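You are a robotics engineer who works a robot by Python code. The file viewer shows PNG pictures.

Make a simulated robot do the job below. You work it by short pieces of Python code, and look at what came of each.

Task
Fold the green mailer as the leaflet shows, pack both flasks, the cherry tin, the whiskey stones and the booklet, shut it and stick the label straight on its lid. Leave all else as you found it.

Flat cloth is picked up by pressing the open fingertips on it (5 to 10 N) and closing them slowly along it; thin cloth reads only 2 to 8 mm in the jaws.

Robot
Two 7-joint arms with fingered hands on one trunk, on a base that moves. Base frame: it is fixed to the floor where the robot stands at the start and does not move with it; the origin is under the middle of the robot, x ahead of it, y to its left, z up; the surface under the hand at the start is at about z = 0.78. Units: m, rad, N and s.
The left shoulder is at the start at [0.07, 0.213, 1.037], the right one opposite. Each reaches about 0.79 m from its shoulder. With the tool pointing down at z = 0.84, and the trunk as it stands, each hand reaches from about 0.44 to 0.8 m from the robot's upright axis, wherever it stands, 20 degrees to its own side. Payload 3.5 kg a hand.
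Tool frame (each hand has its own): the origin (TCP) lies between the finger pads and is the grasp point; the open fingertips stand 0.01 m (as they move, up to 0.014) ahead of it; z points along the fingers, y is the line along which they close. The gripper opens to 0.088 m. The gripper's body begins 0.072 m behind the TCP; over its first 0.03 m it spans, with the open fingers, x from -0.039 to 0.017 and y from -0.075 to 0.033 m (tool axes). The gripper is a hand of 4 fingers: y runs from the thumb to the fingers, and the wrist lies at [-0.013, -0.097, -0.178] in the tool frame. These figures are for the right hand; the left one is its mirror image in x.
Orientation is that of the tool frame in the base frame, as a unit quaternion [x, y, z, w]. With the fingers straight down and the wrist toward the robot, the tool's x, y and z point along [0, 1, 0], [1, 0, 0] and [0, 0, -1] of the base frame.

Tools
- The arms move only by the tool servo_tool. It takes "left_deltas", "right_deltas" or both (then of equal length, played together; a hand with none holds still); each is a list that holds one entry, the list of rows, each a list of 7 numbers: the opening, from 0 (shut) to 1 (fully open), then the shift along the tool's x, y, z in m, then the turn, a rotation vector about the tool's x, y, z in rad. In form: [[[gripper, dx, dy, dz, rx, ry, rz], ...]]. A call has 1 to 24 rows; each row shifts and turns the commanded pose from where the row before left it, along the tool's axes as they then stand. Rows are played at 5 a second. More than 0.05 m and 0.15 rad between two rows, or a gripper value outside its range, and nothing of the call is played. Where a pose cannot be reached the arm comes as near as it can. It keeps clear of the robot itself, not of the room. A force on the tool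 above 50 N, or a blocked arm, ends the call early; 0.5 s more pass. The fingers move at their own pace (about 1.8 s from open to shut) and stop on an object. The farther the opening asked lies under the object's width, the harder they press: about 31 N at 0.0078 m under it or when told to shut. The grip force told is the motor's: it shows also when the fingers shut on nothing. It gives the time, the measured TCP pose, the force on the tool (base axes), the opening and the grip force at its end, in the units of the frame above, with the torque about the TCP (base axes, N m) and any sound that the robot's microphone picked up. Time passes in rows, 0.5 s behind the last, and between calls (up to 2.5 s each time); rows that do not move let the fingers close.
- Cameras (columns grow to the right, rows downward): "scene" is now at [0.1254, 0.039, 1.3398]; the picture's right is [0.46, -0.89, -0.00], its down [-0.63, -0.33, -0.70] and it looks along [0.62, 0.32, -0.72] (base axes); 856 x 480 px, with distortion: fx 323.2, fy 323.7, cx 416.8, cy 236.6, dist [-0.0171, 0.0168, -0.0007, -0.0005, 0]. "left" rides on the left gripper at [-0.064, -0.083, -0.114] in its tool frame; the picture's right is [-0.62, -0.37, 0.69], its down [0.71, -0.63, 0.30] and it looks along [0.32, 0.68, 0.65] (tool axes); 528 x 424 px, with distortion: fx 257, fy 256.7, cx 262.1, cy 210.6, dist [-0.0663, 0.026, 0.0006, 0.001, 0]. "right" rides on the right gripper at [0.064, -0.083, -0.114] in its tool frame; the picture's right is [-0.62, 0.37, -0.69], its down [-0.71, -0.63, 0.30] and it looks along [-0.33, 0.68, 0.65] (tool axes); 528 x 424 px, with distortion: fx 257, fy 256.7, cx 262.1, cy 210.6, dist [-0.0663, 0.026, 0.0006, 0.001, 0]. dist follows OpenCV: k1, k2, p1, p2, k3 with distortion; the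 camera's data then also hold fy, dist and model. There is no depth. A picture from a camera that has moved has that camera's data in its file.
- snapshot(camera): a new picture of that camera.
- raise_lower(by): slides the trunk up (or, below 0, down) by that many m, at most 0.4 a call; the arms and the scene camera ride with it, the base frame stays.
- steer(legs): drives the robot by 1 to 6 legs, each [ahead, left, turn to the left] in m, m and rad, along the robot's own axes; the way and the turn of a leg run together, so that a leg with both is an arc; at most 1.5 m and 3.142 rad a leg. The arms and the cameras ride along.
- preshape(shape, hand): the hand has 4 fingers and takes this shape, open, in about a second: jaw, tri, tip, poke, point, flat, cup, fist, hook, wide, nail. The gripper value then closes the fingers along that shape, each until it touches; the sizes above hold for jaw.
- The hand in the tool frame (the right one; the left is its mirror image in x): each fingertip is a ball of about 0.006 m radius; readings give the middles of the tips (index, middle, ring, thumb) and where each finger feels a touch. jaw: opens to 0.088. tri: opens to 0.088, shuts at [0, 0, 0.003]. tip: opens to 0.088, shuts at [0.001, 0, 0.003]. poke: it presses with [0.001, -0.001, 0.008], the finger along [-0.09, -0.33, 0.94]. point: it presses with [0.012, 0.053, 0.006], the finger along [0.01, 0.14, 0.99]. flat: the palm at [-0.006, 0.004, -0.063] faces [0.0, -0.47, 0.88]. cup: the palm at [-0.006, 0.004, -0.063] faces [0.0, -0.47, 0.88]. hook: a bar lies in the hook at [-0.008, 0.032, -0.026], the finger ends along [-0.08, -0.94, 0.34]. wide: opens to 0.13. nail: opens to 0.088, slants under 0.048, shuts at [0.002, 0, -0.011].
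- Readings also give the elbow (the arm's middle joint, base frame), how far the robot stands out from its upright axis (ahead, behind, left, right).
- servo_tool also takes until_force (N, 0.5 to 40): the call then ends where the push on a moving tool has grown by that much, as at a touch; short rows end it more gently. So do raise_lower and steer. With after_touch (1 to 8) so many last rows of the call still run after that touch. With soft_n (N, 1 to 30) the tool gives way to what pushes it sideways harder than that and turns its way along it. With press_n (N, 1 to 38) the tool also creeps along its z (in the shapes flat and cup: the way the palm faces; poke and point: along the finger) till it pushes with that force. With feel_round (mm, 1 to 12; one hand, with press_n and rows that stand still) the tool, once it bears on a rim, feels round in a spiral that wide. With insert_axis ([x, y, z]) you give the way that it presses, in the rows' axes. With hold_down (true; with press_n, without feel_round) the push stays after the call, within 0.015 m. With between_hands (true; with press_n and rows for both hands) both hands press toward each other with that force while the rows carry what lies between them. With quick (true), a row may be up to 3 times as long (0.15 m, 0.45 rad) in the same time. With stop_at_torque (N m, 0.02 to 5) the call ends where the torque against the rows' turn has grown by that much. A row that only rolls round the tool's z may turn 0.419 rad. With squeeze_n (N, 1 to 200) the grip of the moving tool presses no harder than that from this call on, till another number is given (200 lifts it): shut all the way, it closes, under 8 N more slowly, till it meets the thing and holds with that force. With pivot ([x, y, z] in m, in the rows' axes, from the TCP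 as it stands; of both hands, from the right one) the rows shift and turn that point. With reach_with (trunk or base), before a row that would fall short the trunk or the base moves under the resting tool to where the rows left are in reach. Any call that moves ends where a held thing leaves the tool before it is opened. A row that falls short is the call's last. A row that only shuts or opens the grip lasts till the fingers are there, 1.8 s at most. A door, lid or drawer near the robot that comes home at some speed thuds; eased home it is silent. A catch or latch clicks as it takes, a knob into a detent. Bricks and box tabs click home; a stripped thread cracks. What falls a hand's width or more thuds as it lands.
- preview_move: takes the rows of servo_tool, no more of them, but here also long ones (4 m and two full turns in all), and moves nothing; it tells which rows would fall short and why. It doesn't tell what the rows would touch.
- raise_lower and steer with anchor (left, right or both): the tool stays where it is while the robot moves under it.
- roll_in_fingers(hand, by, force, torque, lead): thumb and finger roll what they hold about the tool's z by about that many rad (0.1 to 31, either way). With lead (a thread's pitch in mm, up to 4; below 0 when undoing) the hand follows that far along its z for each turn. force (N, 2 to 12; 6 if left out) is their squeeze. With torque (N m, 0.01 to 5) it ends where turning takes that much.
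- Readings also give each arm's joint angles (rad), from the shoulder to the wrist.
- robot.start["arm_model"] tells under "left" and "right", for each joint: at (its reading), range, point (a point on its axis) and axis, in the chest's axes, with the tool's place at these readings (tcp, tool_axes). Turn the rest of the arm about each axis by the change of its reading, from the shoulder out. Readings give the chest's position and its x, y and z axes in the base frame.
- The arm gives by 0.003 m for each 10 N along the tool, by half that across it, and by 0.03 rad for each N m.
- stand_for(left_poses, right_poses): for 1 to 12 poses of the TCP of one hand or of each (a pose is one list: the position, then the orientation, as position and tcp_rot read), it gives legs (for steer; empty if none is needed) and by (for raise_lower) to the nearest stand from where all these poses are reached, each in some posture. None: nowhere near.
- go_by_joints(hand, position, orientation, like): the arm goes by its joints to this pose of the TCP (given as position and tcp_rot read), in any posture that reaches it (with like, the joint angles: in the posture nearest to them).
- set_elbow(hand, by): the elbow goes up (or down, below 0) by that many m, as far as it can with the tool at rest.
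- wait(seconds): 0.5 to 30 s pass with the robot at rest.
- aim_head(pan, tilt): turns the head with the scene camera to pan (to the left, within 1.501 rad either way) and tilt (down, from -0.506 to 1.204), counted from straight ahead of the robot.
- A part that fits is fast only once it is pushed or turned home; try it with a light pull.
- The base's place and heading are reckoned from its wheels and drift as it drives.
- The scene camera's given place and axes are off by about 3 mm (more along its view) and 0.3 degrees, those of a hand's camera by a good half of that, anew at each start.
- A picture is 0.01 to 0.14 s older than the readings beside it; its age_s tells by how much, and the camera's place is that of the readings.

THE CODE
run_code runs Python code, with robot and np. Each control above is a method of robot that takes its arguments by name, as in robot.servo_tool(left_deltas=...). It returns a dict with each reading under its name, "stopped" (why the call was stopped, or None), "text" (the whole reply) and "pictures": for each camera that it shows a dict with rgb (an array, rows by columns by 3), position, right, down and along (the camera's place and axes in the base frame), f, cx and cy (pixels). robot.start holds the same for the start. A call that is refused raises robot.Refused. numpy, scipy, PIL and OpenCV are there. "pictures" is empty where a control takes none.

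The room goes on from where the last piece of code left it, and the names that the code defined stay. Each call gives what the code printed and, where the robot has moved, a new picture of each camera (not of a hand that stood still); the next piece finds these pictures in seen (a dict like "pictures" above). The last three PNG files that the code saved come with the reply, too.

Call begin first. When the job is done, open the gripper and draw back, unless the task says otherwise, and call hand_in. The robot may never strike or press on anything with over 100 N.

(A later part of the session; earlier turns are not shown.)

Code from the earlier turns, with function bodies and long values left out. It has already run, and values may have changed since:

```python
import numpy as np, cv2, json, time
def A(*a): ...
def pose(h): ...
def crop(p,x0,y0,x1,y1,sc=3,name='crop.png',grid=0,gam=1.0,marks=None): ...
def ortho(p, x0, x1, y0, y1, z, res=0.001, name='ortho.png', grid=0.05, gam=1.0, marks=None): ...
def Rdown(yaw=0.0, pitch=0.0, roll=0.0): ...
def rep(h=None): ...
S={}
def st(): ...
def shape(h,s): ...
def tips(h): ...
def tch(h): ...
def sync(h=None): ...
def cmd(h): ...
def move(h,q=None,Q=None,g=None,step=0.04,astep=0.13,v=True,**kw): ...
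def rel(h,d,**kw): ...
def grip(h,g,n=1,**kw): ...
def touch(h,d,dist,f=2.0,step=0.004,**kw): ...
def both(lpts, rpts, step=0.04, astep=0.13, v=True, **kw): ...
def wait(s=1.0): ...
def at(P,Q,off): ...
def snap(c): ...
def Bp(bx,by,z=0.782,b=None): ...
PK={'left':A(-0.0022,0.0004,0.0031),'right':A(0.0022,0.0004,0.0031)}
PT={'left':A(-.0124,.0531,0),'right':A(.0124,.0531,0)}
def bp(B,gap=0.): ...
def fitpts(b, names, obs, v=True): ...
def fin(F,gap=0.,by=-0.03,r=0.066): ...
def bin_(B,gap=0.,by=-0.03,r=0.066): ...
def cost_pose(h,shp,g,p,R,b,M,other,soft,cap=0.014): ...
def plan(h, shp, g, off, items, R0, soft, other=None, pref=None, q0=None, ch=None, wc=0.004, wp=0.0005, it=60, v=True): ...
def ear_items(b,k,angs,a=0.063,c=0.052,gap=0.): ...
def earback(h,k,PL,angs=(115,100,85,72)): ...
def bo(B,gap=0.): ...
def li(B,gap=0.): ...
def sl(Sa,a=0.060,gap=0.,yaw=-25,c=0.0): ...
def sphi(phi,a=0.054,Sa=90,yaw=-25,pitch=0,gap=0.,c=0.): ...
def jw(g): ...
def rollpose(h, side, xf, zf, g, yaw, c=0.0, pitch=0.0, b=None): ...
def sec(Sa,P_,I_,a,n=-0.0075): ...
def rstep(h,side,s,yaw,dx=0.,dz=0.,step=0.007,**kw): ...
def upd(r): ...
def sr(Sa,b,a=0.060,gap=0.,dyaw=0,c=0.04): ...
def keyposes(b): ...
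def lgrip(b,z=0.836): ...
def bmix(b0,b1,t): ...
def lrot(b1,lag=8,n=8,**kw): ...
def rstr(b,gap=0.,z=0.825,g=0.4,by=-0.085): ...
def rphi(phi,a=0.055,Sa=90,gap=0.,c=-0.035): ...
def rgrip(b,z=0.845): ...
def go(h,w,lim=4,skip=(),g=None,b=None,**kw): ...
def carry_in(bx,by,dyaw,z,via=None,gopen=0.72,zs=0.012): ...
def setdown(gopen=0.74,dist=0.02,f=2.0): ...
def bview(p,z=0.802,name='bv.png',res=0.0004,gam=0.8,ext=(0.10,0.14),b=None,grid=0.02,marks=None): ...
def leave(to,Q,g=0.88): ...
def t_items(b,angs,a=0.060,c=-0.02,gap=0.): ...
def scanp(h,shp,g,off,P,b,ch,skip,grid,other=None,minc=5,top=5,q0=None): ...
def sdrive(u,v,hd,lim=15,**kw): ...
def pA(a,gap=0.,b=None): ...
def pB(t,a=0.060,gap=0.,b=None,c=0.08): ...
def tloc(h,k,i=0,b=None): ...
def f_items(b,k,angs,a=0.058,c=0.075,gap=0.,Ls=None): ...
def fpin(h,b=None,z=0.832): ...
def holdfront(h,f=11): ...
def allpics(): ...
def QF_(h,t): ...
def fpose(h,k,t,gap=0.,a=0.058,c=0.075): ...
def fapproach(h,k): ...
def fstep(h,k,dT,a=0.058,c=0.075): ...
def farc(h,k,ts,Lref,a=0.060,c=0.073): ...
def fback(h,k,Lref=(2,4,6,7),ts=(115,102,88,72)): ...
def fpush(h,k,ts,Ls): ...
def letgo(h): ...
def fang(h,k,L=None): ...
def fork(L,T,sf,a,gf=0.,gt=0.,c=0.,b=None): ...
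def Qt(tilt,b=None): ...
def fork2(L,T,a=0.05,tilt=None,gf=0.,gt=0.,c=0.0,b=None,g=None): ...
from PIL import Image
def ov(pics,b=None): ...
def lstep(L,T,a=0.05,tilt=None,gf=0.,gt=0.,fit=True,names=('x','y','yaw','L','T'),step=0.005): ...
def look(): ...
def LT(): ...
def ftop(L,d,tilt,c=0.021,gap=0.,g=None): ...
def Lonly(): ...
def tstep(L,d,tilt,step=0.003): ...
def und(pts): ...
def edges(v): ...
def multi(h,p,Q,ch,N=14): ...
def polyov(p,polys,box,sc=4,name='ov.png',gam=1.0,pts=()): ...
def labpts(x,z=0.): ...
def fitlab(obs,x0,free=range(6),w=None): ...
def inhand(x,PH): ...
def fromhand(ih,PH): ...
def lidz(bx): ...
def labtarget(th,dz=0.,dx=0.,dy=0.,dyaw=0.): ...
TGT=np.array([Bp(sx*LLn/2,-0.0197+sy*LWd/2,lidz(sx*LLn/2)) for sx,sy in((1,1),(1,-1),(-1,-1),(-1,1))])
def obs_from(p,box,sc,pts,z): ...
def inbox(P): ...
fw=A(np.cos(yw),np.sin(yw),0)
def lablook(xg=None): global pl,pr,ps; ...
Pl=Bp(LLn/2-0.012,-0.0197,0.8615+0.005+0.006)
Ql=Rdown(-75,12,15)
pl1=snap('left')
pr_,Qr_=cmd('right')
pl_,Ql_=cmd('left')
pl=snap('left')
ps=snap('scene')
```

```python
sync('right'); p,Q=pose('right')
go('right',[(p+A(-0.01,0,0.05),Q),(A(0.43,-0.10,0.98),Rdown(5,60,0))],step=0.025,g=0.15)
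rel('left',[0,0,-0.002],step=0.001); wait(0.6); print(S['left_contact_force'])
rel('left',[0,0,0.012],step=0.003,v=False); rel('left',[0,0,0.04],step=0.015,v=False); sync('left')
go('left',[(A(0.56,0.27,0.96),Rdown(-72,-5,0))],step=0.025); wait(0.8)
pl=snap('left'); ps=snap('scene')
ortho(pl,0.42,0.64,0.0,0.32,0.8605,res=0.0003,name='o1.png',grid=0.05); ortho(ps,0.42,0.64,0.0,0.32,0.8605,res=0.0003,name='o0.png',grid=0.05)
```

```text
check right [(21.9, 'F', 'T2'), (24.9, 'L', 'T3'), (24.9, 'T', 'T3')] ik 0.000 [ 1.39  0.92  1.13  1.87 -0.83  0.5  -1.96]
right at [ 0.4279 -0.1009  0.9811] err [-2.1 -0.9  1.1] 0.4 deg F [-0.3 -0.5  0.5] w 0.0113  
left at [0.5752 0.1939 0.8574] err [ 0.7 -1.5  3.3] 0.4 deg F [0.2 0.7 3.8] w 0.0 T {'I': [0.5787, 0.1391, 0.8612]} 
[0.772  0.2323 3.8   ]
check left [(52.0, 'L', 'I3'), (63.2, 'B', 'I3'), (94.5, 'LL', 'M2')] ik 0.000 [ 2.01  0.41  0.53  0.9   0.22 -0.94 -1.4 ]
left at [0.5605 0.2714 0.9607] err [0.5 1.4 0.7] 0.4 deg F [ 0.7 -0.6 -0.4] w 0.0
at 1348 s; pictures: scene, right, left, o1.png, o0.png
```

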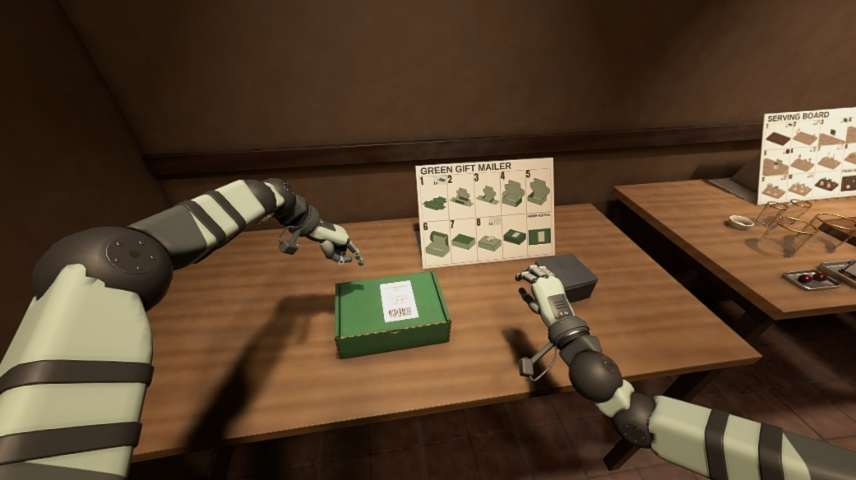

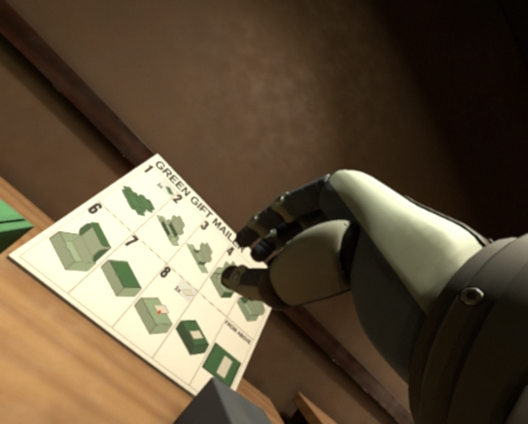

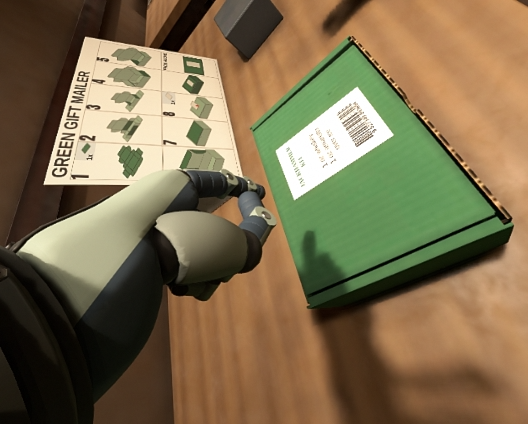

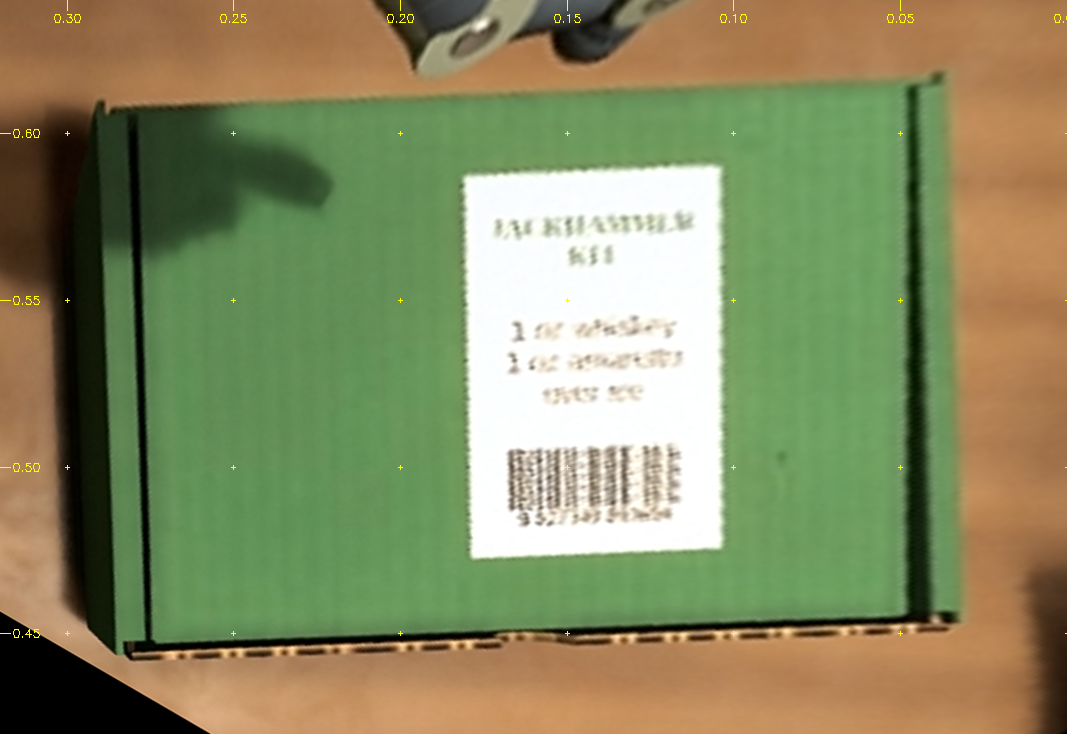

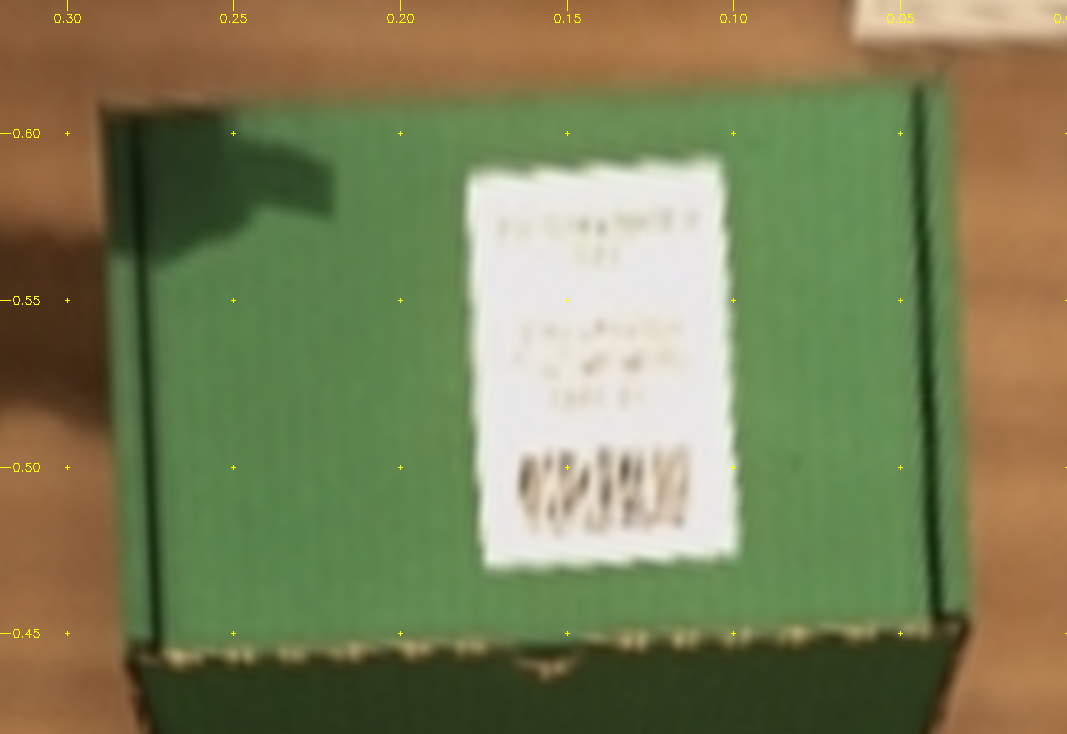

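```python
shape('left','poke'); sync('left'); print(PK, np.round((tips('left')-pose('left')[0])@pose('left')[1],4))
PKl=PK['left'] if isinstance(PK,dict) else PK
Qk=Rdown(-45,19,0)
def lpt(dx,dy,h): return at(Bp(dx,-0.0203+dy,lidz(dx)+0.001+0.006+h),Qk,PKl)
go('left',[(lpt(0,0,0.05),Qk)],step=0.025)
def dab(dx,dy,f=9):
    go('left',[(lpt(dx,dy,0.012),Qk)],step=0.015,lim=3)
    touch('left',[0,0,-1],0.03,2.0,step=0.003,v=False)
    for i in range(6):
        F=S['left_contact_force'][2]
        if F>f-1: break
        rel('left',[0,0,-min(0.003,max(0.001,(f-F)/2500))],step=0.0015,v=False)
    wait(1.0); print('  dab',dx,dy,'F',np.round(S['left_contact_force'],1),'tip',np.round(inbox(tips('left')[0]),4))
    move('left',lpt(dx,dy,0.012),Qk,step=0.005,v=False)
dab(0,0)
```

```text
{'left': array([-0.0022,  0.0004,  0.0031]), 'right': array([0.0022, 0.0004, 0.0031])} [[-0.0013  0.0032  0.0037]
 [ 0.0081 -0.0029 -0.0378]
 [ 0.0213 -0.006  -0.0418]
 [-0.0097  0.0012 -0.0335]]
check left [(51.1, 'L', 'I3'), (87.9, 'IL', 'I3'), (88.0, 'LL', 'I3')] ik 0.000 [ 1.95  0.53  0.77  1.52  0.12  0.13 -1.04]
left at [0.5307 0.1405 0.9203] err [-2.  -1.2  0.3] 0.3 deg F [-0.3 -0.  -0.7] w 0.0  
check left [(13.1, 'L', 'I3'), (57.4, 'T', 'T1'), (59.2, 'F', 'T1')] ik 0.000 [ 1.84  0.52  0.77  1.47  0.05  0.16 -1.09]
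left at [0.5318 0.1415 0.883 ] err [-0.9 -0.2  1. ] 0.3 deg F [0.  0.5 0.2] w 0.0  
   >> stopped in row 7 (left hand) : the force on the tool changed by as much as was asked; the commanded pose now lies on the row's line, as far along as the tool got
  dab 0 0 F [-2.1  3.9 10.6] tip [-0.0024 -0.0208  0.8649]
at 1360 s; pictures: scene, left
```

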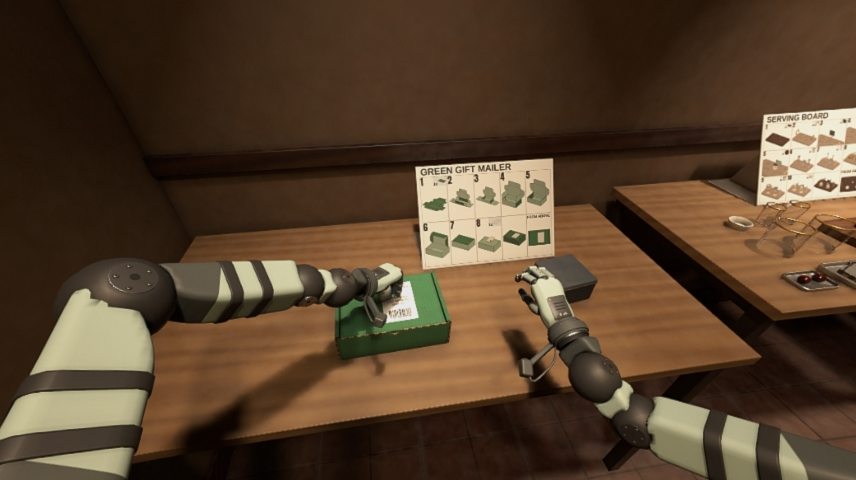

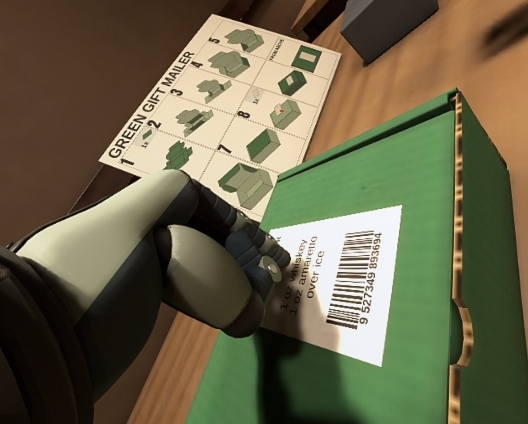

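```python
import io, contextlib
for dx,dy in[(0.043,0.0),(0.043,0.026),(0.0,0.026),(-0.043,0.026),(-0.043,0.0),(-0.043,-0.026),(0.0,-0.026),(0.043,-0.026),(0.022,0.0),(-0.022,0.0)]:
    buf=io.StringIO()
    with contextlib.redirect_stdout(buf): dab(dx,dy)
    print([l for l in buf.getvalue().split('\n') if 'dab' in l or 'SOUND' in l])
rel('left',[0,0,0.04],step=0.015); sync('left')
go('left',[(A(0.56,0.27,0.97),Rdown(-72,-5,0))],step=0.025); wait(0.8)
pl=snap('left'); ps=snap('scene')
ortho(pl,0.42,0.64,0.0,0.32,0.8595,res=0.0003,name='o1.png',grid=0.05); ortho(ps,0.42,0.64,0.0,0.32,0.8595,res=0.0003,name='o0.png',grid=0.05)
```

```text
['  dab 0.043 0.0 F [-1.8  2.2 10.4] tip [ 0.0428 -0.0207  0.8673]']
['  dab 0.043 0.026 F [-2.1  0.6 10.1] tip [0.0439 0.005  0.8662]']
['  dab 0.0 0.026 F [0.3 1.9 6.4] tip [0.0012 0.0052 0.8651]']
['  dab -0.043 0.026 F [-2.1  2.6  8.2] tip [-0.0452  0.0076  0.8636]']
['  dab -0.043 0.0 F [-0.1  0.9  8.7] tip [-0.043  -0.0189  0.8645]']
['  dab -0.043 -0.026 F [-1.4  1.   9.1] tip [-0.0442 -0.0435  0.864 ]']
['  dab 0.0 -0.026 F [-1.3  2.5  9. ] tip [-0.0004 -0.0477  0.8658]']
['  dab 0.043 -0.026 F [-2.6  2.2  9.3] tip [ 0.0425 -0.0471  0.8675]']
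['  dab 0.022 0.0 F [0.5 1.6 9.5] tip [ 0.0219 -0.0212  0.8647]']
['  dab -0.022 0.0 F [-0.1  0.6  8.8] tip [-0.0229 -0.0206  0.867 ]']
left at [0.5114 0.1411 0.9209] err [ 0.7  0.3 -0.6] 0.3 deg F [ 0.2  0.3 -0.2] w 0.0  
check left [(57.2, 'L', 'I3'), (83.2, 'T', 'I3'), (85.6, 'F', 'I3')] ik 0.000 [ 2.04  0.39  0.4   0.9   0.   -0.96 -1.23]
left at [0.5599 0.2696 0.9709] err [-0.1 -0.4  0.9] 0.5 deg F [0.4 0.  0.6] w 0.0
at 1436 s; pictures: scene, left, o1.png, o0.png
```

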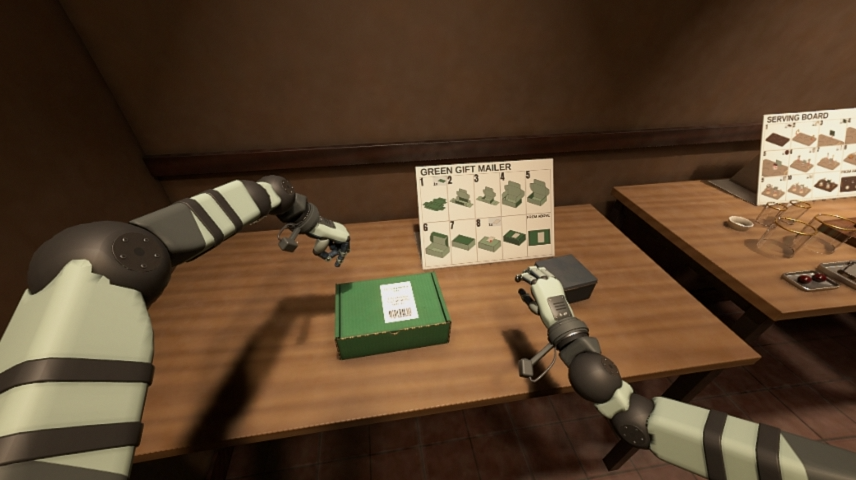

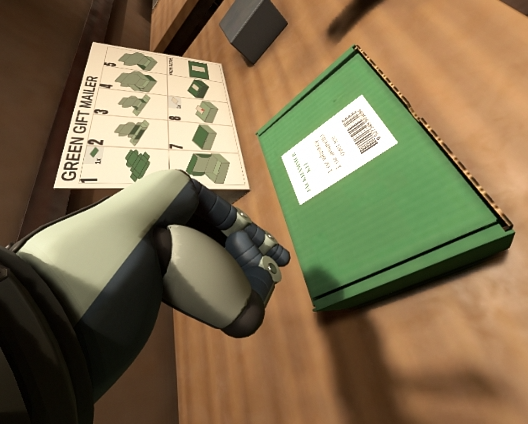

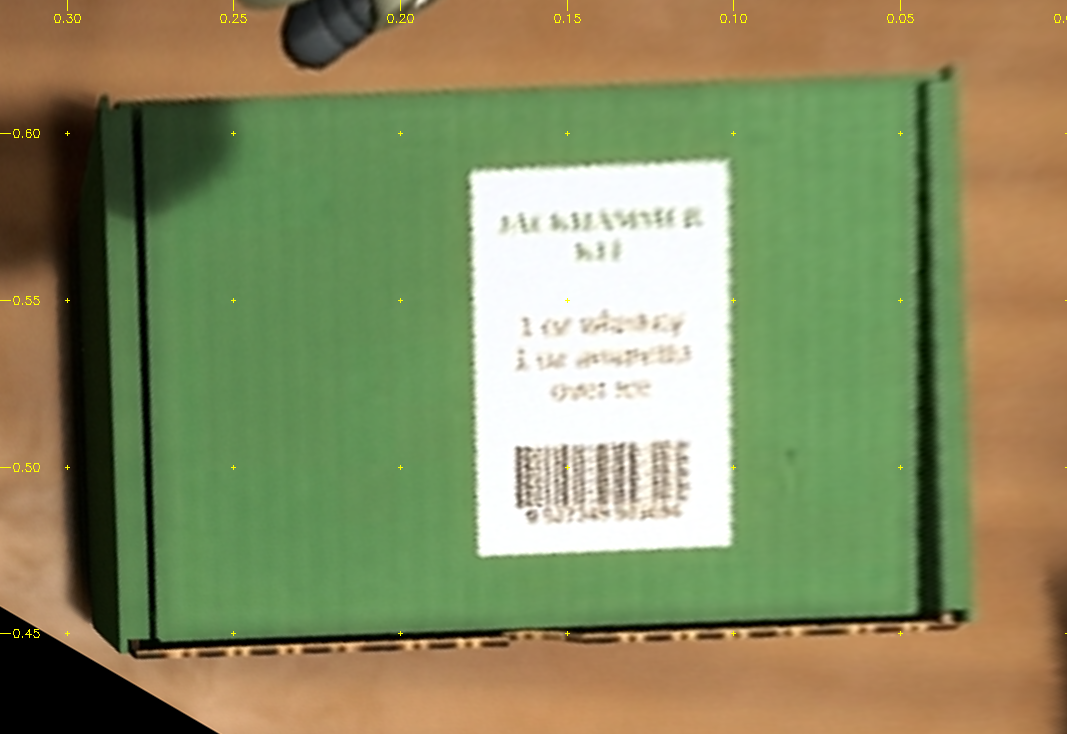

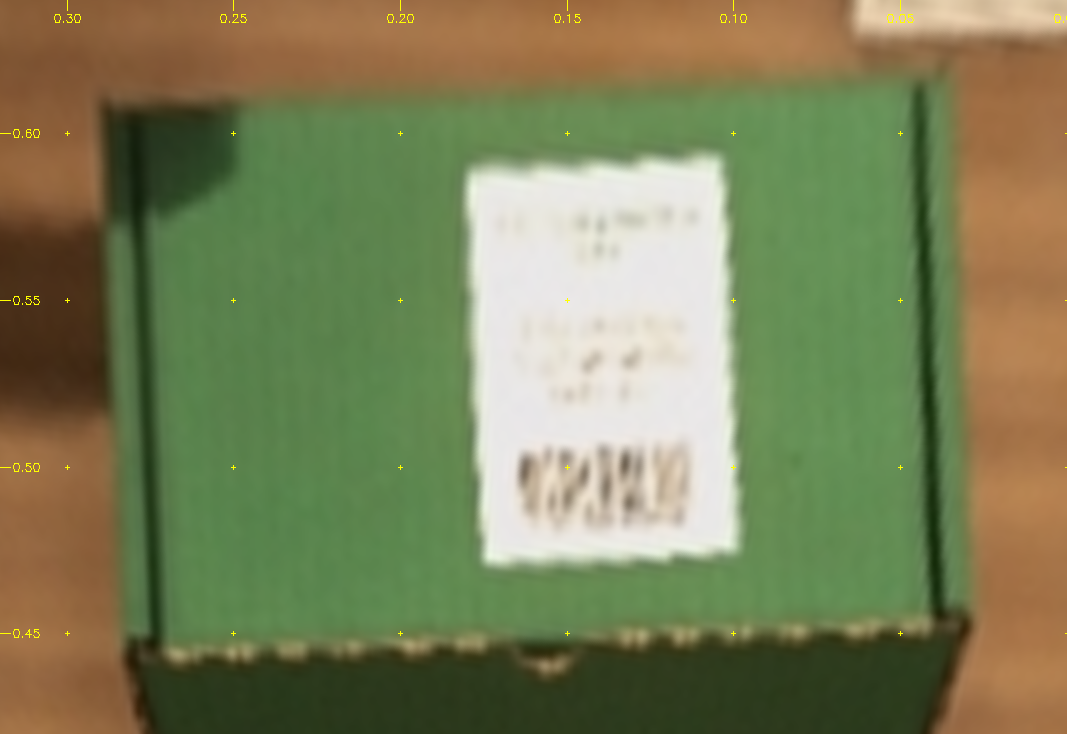

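```python
def rub(dy,x0,x1,f=5):
    go('left',[(lpt(x0,dy,0.03),Qk)],step=0.025,lim=3); go('left',[(lpt(x0,dy,0.008),Qk)],step=0.012,lim=3)
    touch('left',[0,0,-1],0.03,2.0,step=0.003,v=False)
    p,Q=cmd('left'); move('left',p+fw*(x1-x0),Q,step=0.005,v=False,press_n=f)
    print('  rub',dy,'F',np.round(S['left_contact_force'],1),'tip',np.round(inbox(tips('left')[0]),4))
    sync('left'); rel('left',[0,0,0.025],step=0.008,v=False); sync('left')
rub(0.0,0.0,0.02)
go('left',[(A(0.56,0.27,0.97),Rdown(-72,-5,0))],step=0.025); wait(0.8)
pl=snap('left'); ortho(pl,0.42,0.64,0.0,0.32,0.8595,res=0.0003,name='o1.png',grid=0.05)
```

```text
check left [(31.1, 'L', 'I3'), (72.6, 'T', 'T1'), (73.7, 'F', 'T1')] ik 0.000 [ 1.97  0.43  0.59  1.5  -0.04  0.15 -0.94]
left at [0.5325 0.1409 0.9007] err [-0.2 -0.8  0.7] 0.3 deg F [ 0.2 -0.3  0.9] w 0.0  
check left [(9.1, 'L', 'I3'), (54.2, 'T', 'T1'), (56.2, 'F', 'T1')] ik 0.000 [ 1.9   0.44  0.61  1.47 -0.05  0.17 -0.98]
left at [0.5326 0.1398 0.8786] err [-0.1 -1.9  0.6] 0.3 deg F [ 0.3 -0.1 -0.1] w 0.0  
   >> stopped in row 6 (left hand) : the force on the tool changed by as much as was asked; the commanded pose now lies on the row's line, as far along as the tool got
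  rub 0.0 F [-0.8  1.1  3.8] tip [ 0.0197 -0.0222  0.8649]
check left [(27.4, 'L', 'I3'), (62.8, 'B', 'I3'), (85.0, 'T', 'T1')] ik 0.000 [ 2.04  0.39  0.39  0.91 -0.01 -0.96 -1.21]
left at [0.5599 0.2703 0.9697] err [-0.1  0.3 -0.3] 0.4 deg F [-0.8  0.2 -0.1] w 0.0
at 1446 s; pictures: scene, o1.png
```

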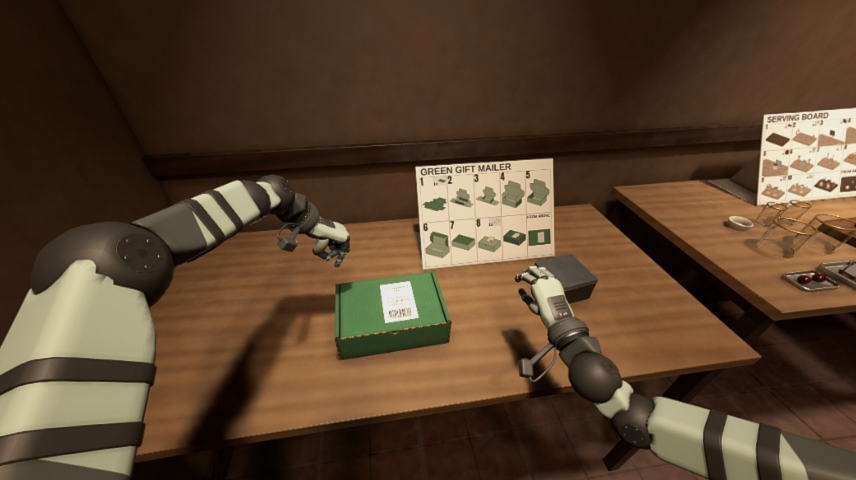

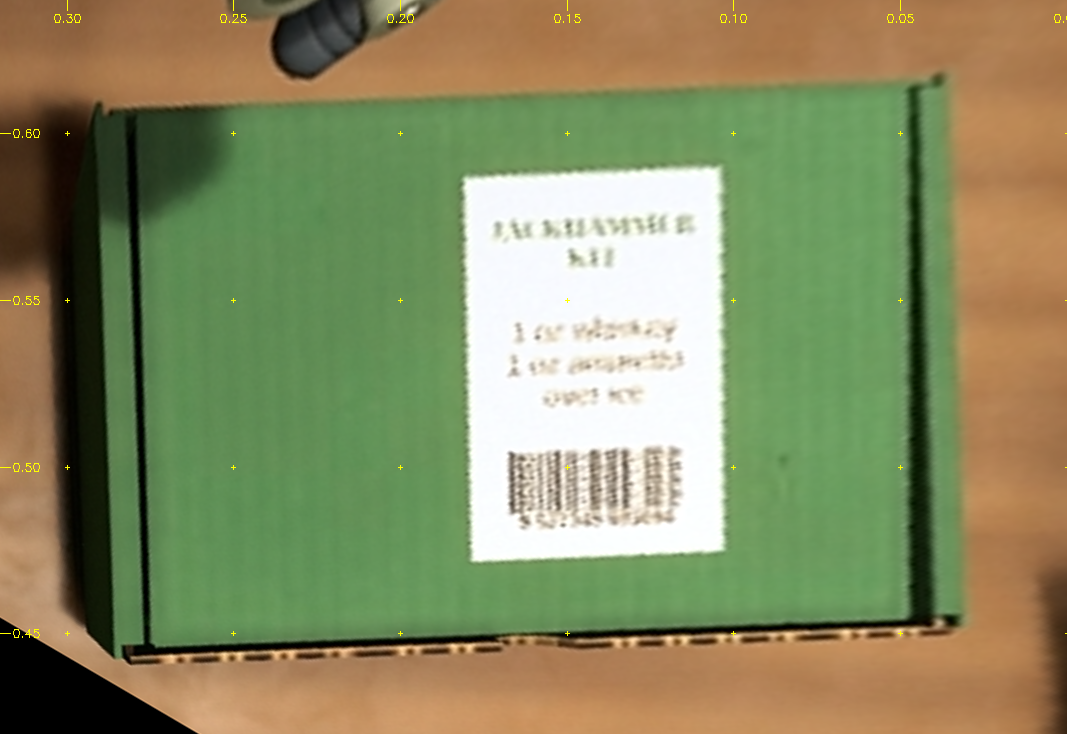

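```python
for dy,x0,x1 in((0.026,-0.046,0.046),(0.0,0.046,-0.046),(-0.026,-0.046,0.046)):
    buf=io.StringIO()
    with contextlib.redirect_stdout(buf): rub(dy,x0,x1,f=7)
    print([l for l in buf.getvalue().split('\n') if 'rub' in l or 'SOUND' in l])
go('left',[(A(0.56,0.27,0.97),Rdown(-72,-5,0))],step=0.025); wait(0.8)
pl=snap('left'); ortho(pl,0.42,0.64,0.0,0.32,0.8595,res=0.0003,name='o1.png',grid=0.05)
shape('left','jaw'); sync('left'); grip('left',1.0,n=3); grip('right',1.0,n=3)
go('left',[(A(0.52,0.40,0.95),Rdown(-65,35,0))],step=0.025); wait(8)
pl=snap('left'); crop(pl,200,0,528,330,sc=3,name='c1.png',gam=0.7); ps=snap('scene'); crop(ps,320,150,620,370,sc=3.5,name='c0.png'); st()
```

```text
['  rub 0.026 F [-2.3  1.   5.8] tip [0.0457 0.0037 0.8665]']
['  rub 0.0 F [2.1 0.4 8. ] tip [-0.0463 -0.0184  0.8647]']
['  rub -0.026 F [-2.  -0.2  6. ] tip [ 0.0476 -0.0499  0.8656]']
check left [(25.6, 'L', 'I3'), (42.6, 'B', 'I3'), (81.2, 'LR', 'I3')] ik 0.000 [ 2.04  0.37  0.3   0.89 -0.16 -0.96 -1.09]
left at [0.5603 0.2704 0.9702] err [0.3 0.4 0.2] 0.4 deg F [ 0.2 -0.6 -0.2] w 0.0  
check left [(96.9, 'L', 'M3'), (100.3, 'IL', 'M3'), (100.6, 'B', 'R3')] ik 0.000 [ 1.97  1.07  0.43  1.23 -0.67 -0.74 -1.28]
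left at [0.5216 0.401  0.951 ] err [1.6 1.  1. ] 0.4 deg F [0.8 0.1 0.2] w 0.0876  
left p [0.5206 0.4019 0.9497] q [0.9317 0.2069 0.0624 0.292 ] F [-0.6596  0.2549 -0.1   ] M [-0.0172  0.0142  0.04  ] w 0.0876 gf 0.0 jaw
right p [ 0.429  -0.1001  0.98  ] q [0.5866 0.6355 0.3687 0.3408] F [ 1.604 -0.165 -0.3  ] M [0. 0. 0.] w 0.0823 gf 0.0 jaw
base [-0.1288  0.1967 -0.2509] chest [-0.1246  0.1993  1.1315] out [0.653, 0.265, 0.573, 0.507] elb [0.1978 0.5988 1.1677] [ 0.0185 -0.2887  1.0785]
qL [1.991, 1.072, 0.394, 1.239, -0.672, -0.737, -1.276] qR [1.367, 0.932, 1.148, 1.895, -0.855, 0.503, -1.99]
at 1493 s; pictures: scene, right, left, o1.png, c1.png, c0.png
```

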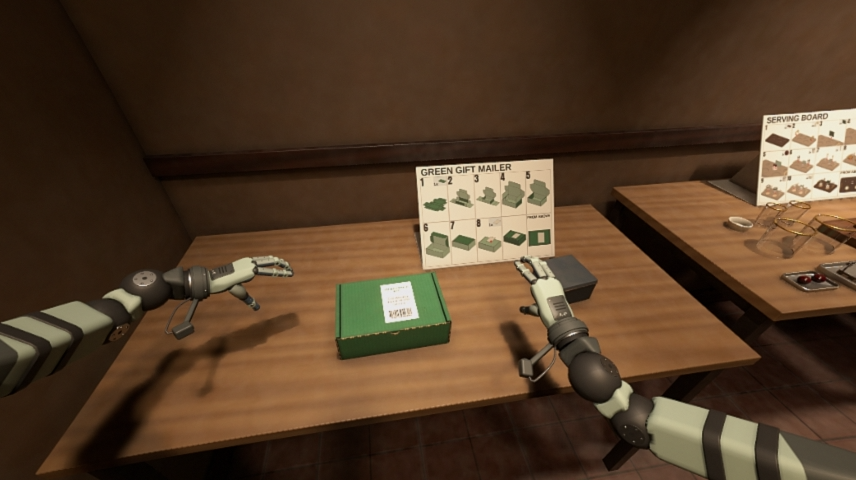

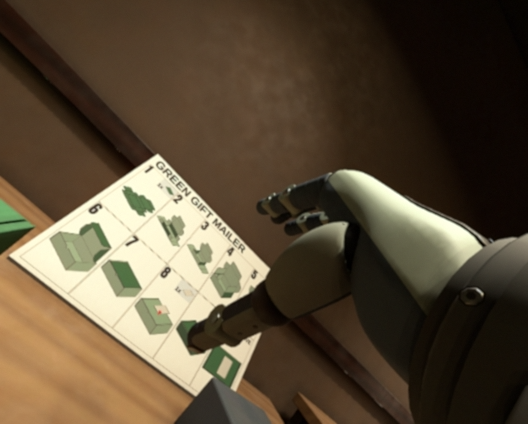

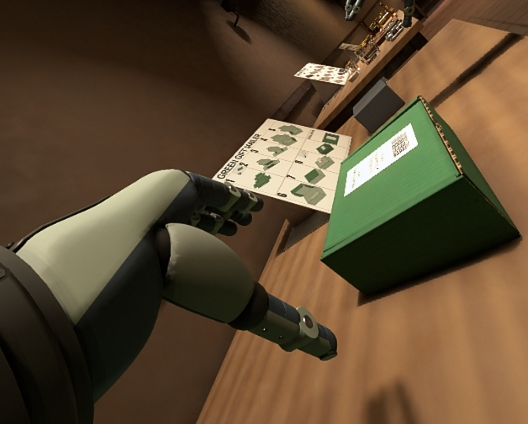

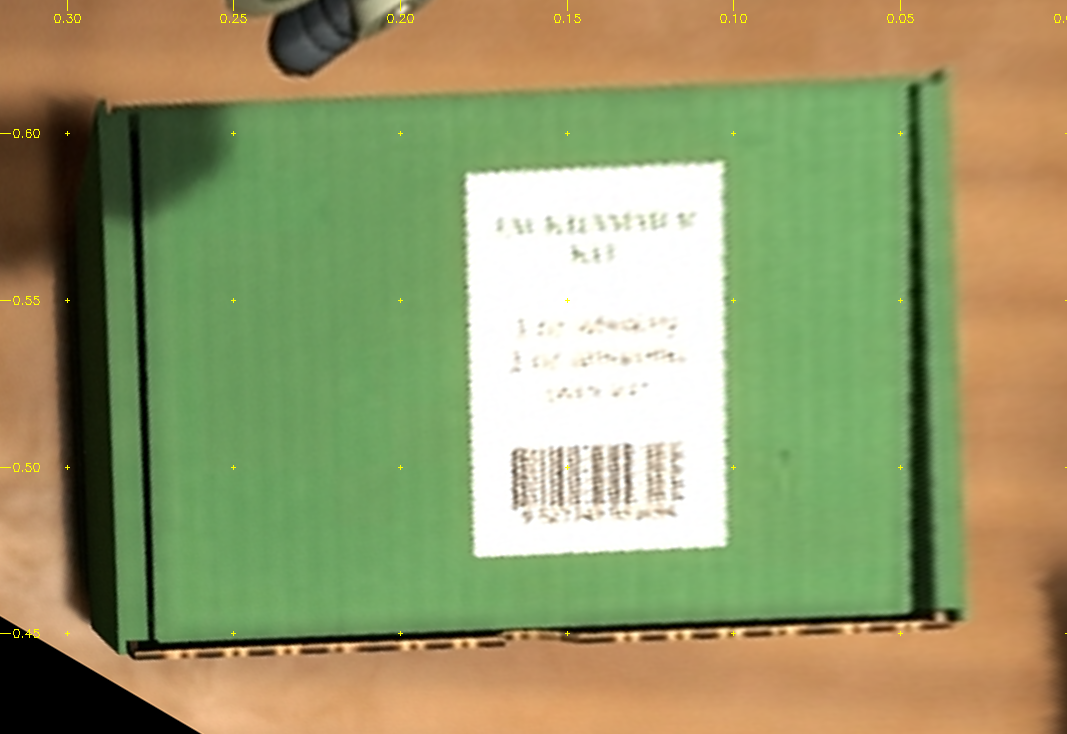

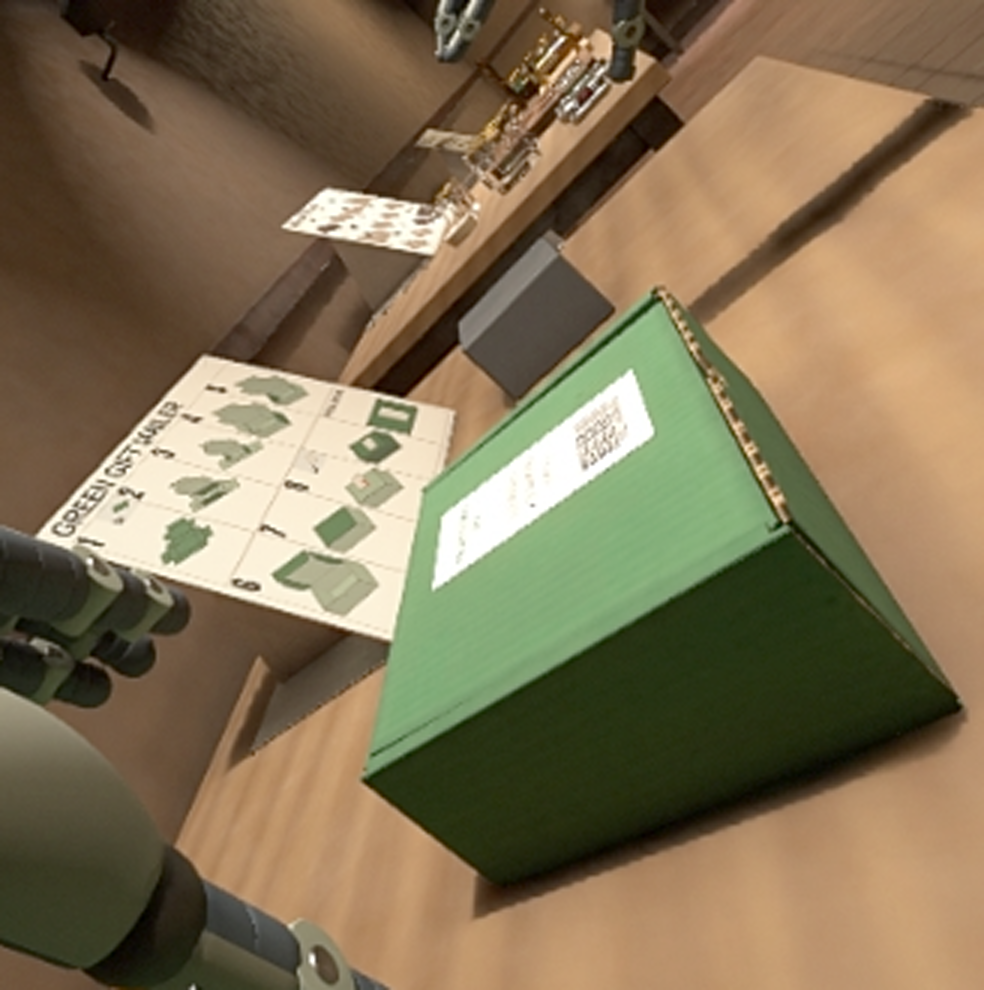

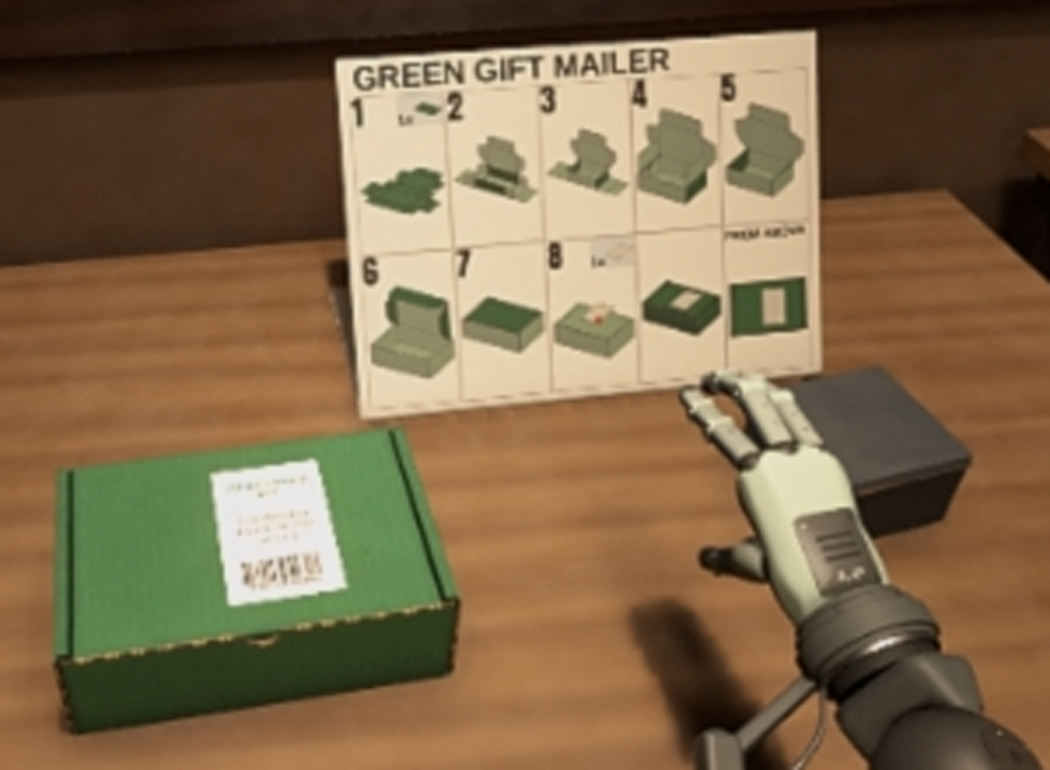

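```python
go('left',[(A(0.45,0.40,1.04),Rdown(-40,35,0))],step=0.025)
go('right',[(A(0.40,-0.16,1.05),Rdown(-5,50,0))],step=0.025); wait(3)
ps=snap('scene'); DP=np.array([[0.6189,-0.2502,0.854],[0.6362,-0.3633,0.854],[0.5302,-0.3789,0.854],[0.514,-0.265,0.854]])
polyov(ps,[DP,TGT],(320,150,620,370),sc=3,name='c0.png')
p0=robot.start['pictures']['scene']; Image.fromarray(np.ascontiguousarray(p0['rgb'])).save('c1.png'); st()
```

```text
check left [(119.7, 'wall', 'arm'), (140.0, 'SL', 'I3'), (143.6, 'IL', 'I3')] ik 0.000 [ 2.93  0.83 -0.5   2.03 -0.64 -0.04 -1.2 ]
left at [0.4495 0.3986 1.0411] err [-0.5 -1.4  1.1] 0.5 deg F [ 0.1  1.1 -1. ] w 0.0876  
check right [(160.3, 'table', 'T3'), (165.0, 'SR', 'T3'), (167.7, 'F', 'T3')] ik 0.000 [ 1.69  1.18  1.26  2.11 -0.19  0.76 -1.62]
right at [ 0.3967 -0.1593  1.0512] err [-3.3  0.7  1.2] 0.5 deg F [-0.5  0.4 -0.6] w 0.0823  
left p [0.449  0.4001 1.041 ] q [0.8652 0.4036 0.1252 0.2699] F [-0.1798  0.5547 -0.3   ] M [0.0067 0.0292 0.01  ] w 0.0876 gf 0.0 jaw
right p [ 0.3981 -0.1594  1.0496] q [0.6684 0.6103 0.2863 0.3144] F [-0.3823 -0.3223 -0.3   ] M [ 0.0075 -0.012  -0.01  ] w 0.0823 gf 0.1 jaw
base [-0.1288  0.1967 -0.2509] chest [-0.1243  0.1979  1.131 ] out [0.642, 0.265, 0.514, 0.546] elb [0.1041 0.5936 1.311 ] [-0.0452 -0.312   1.1388]
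qL [2.965, 0.826, -0.515, 2.047, -0.621, -0.042, -1.197] qR [1.7, 1.187, 1.23, 2.126, -0.223, 0.768, -1.632]
at 1499 s; pictures: scene, right, left, c0.png, c1.png
```

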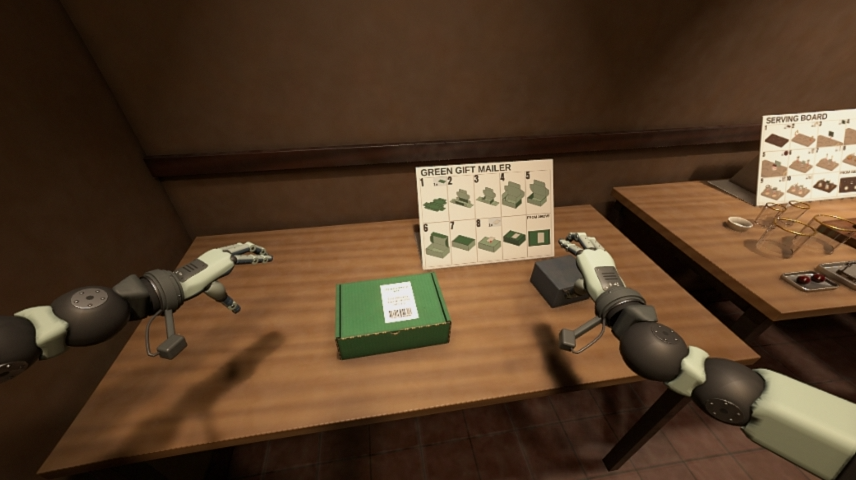

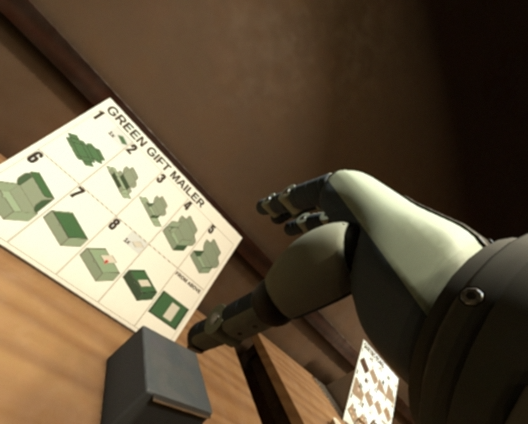

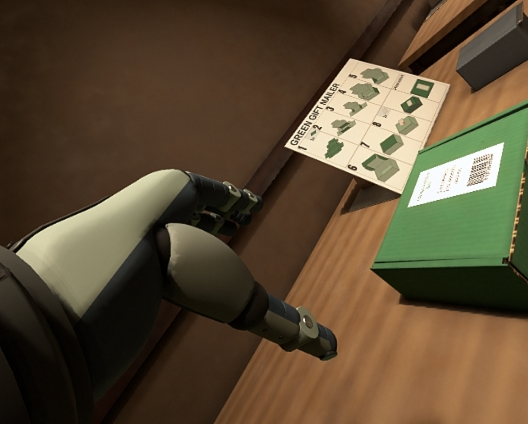

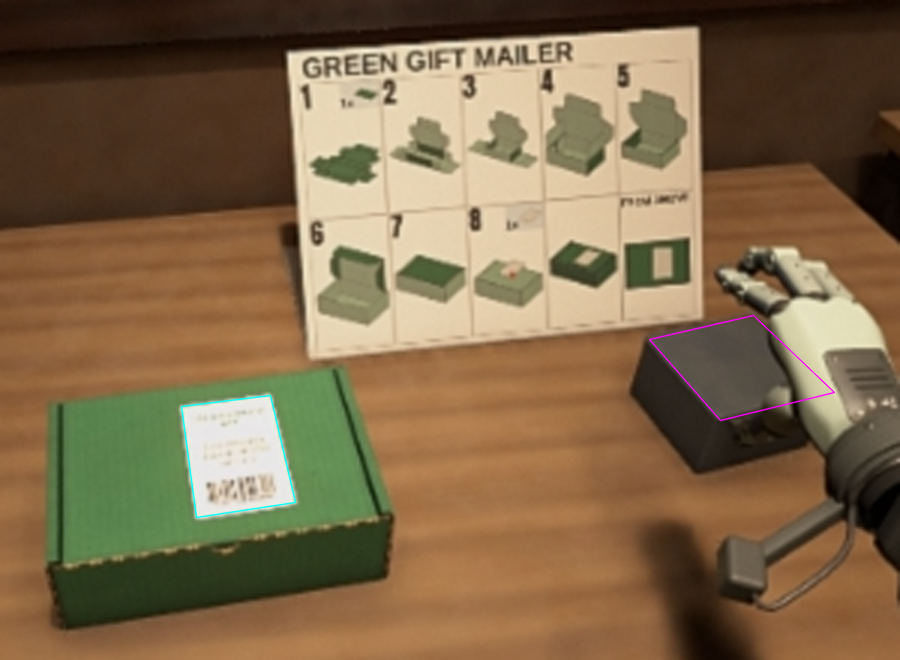

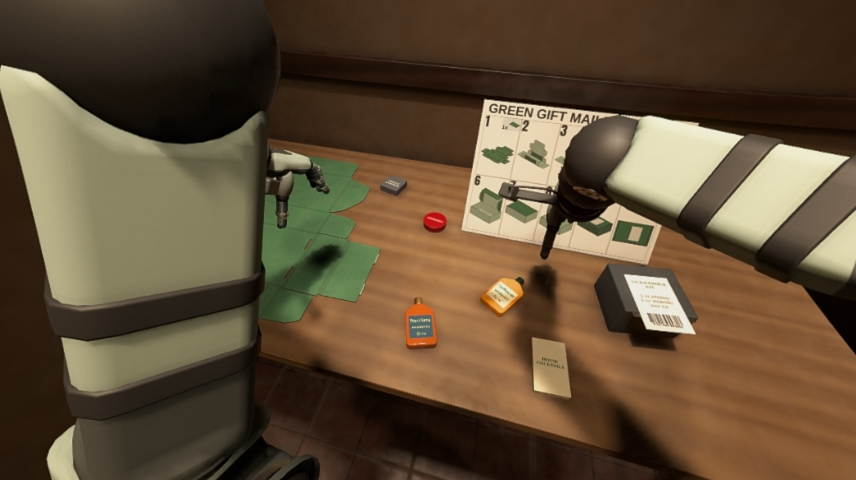

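Request:
hand_in()

```text
Handed in.
```

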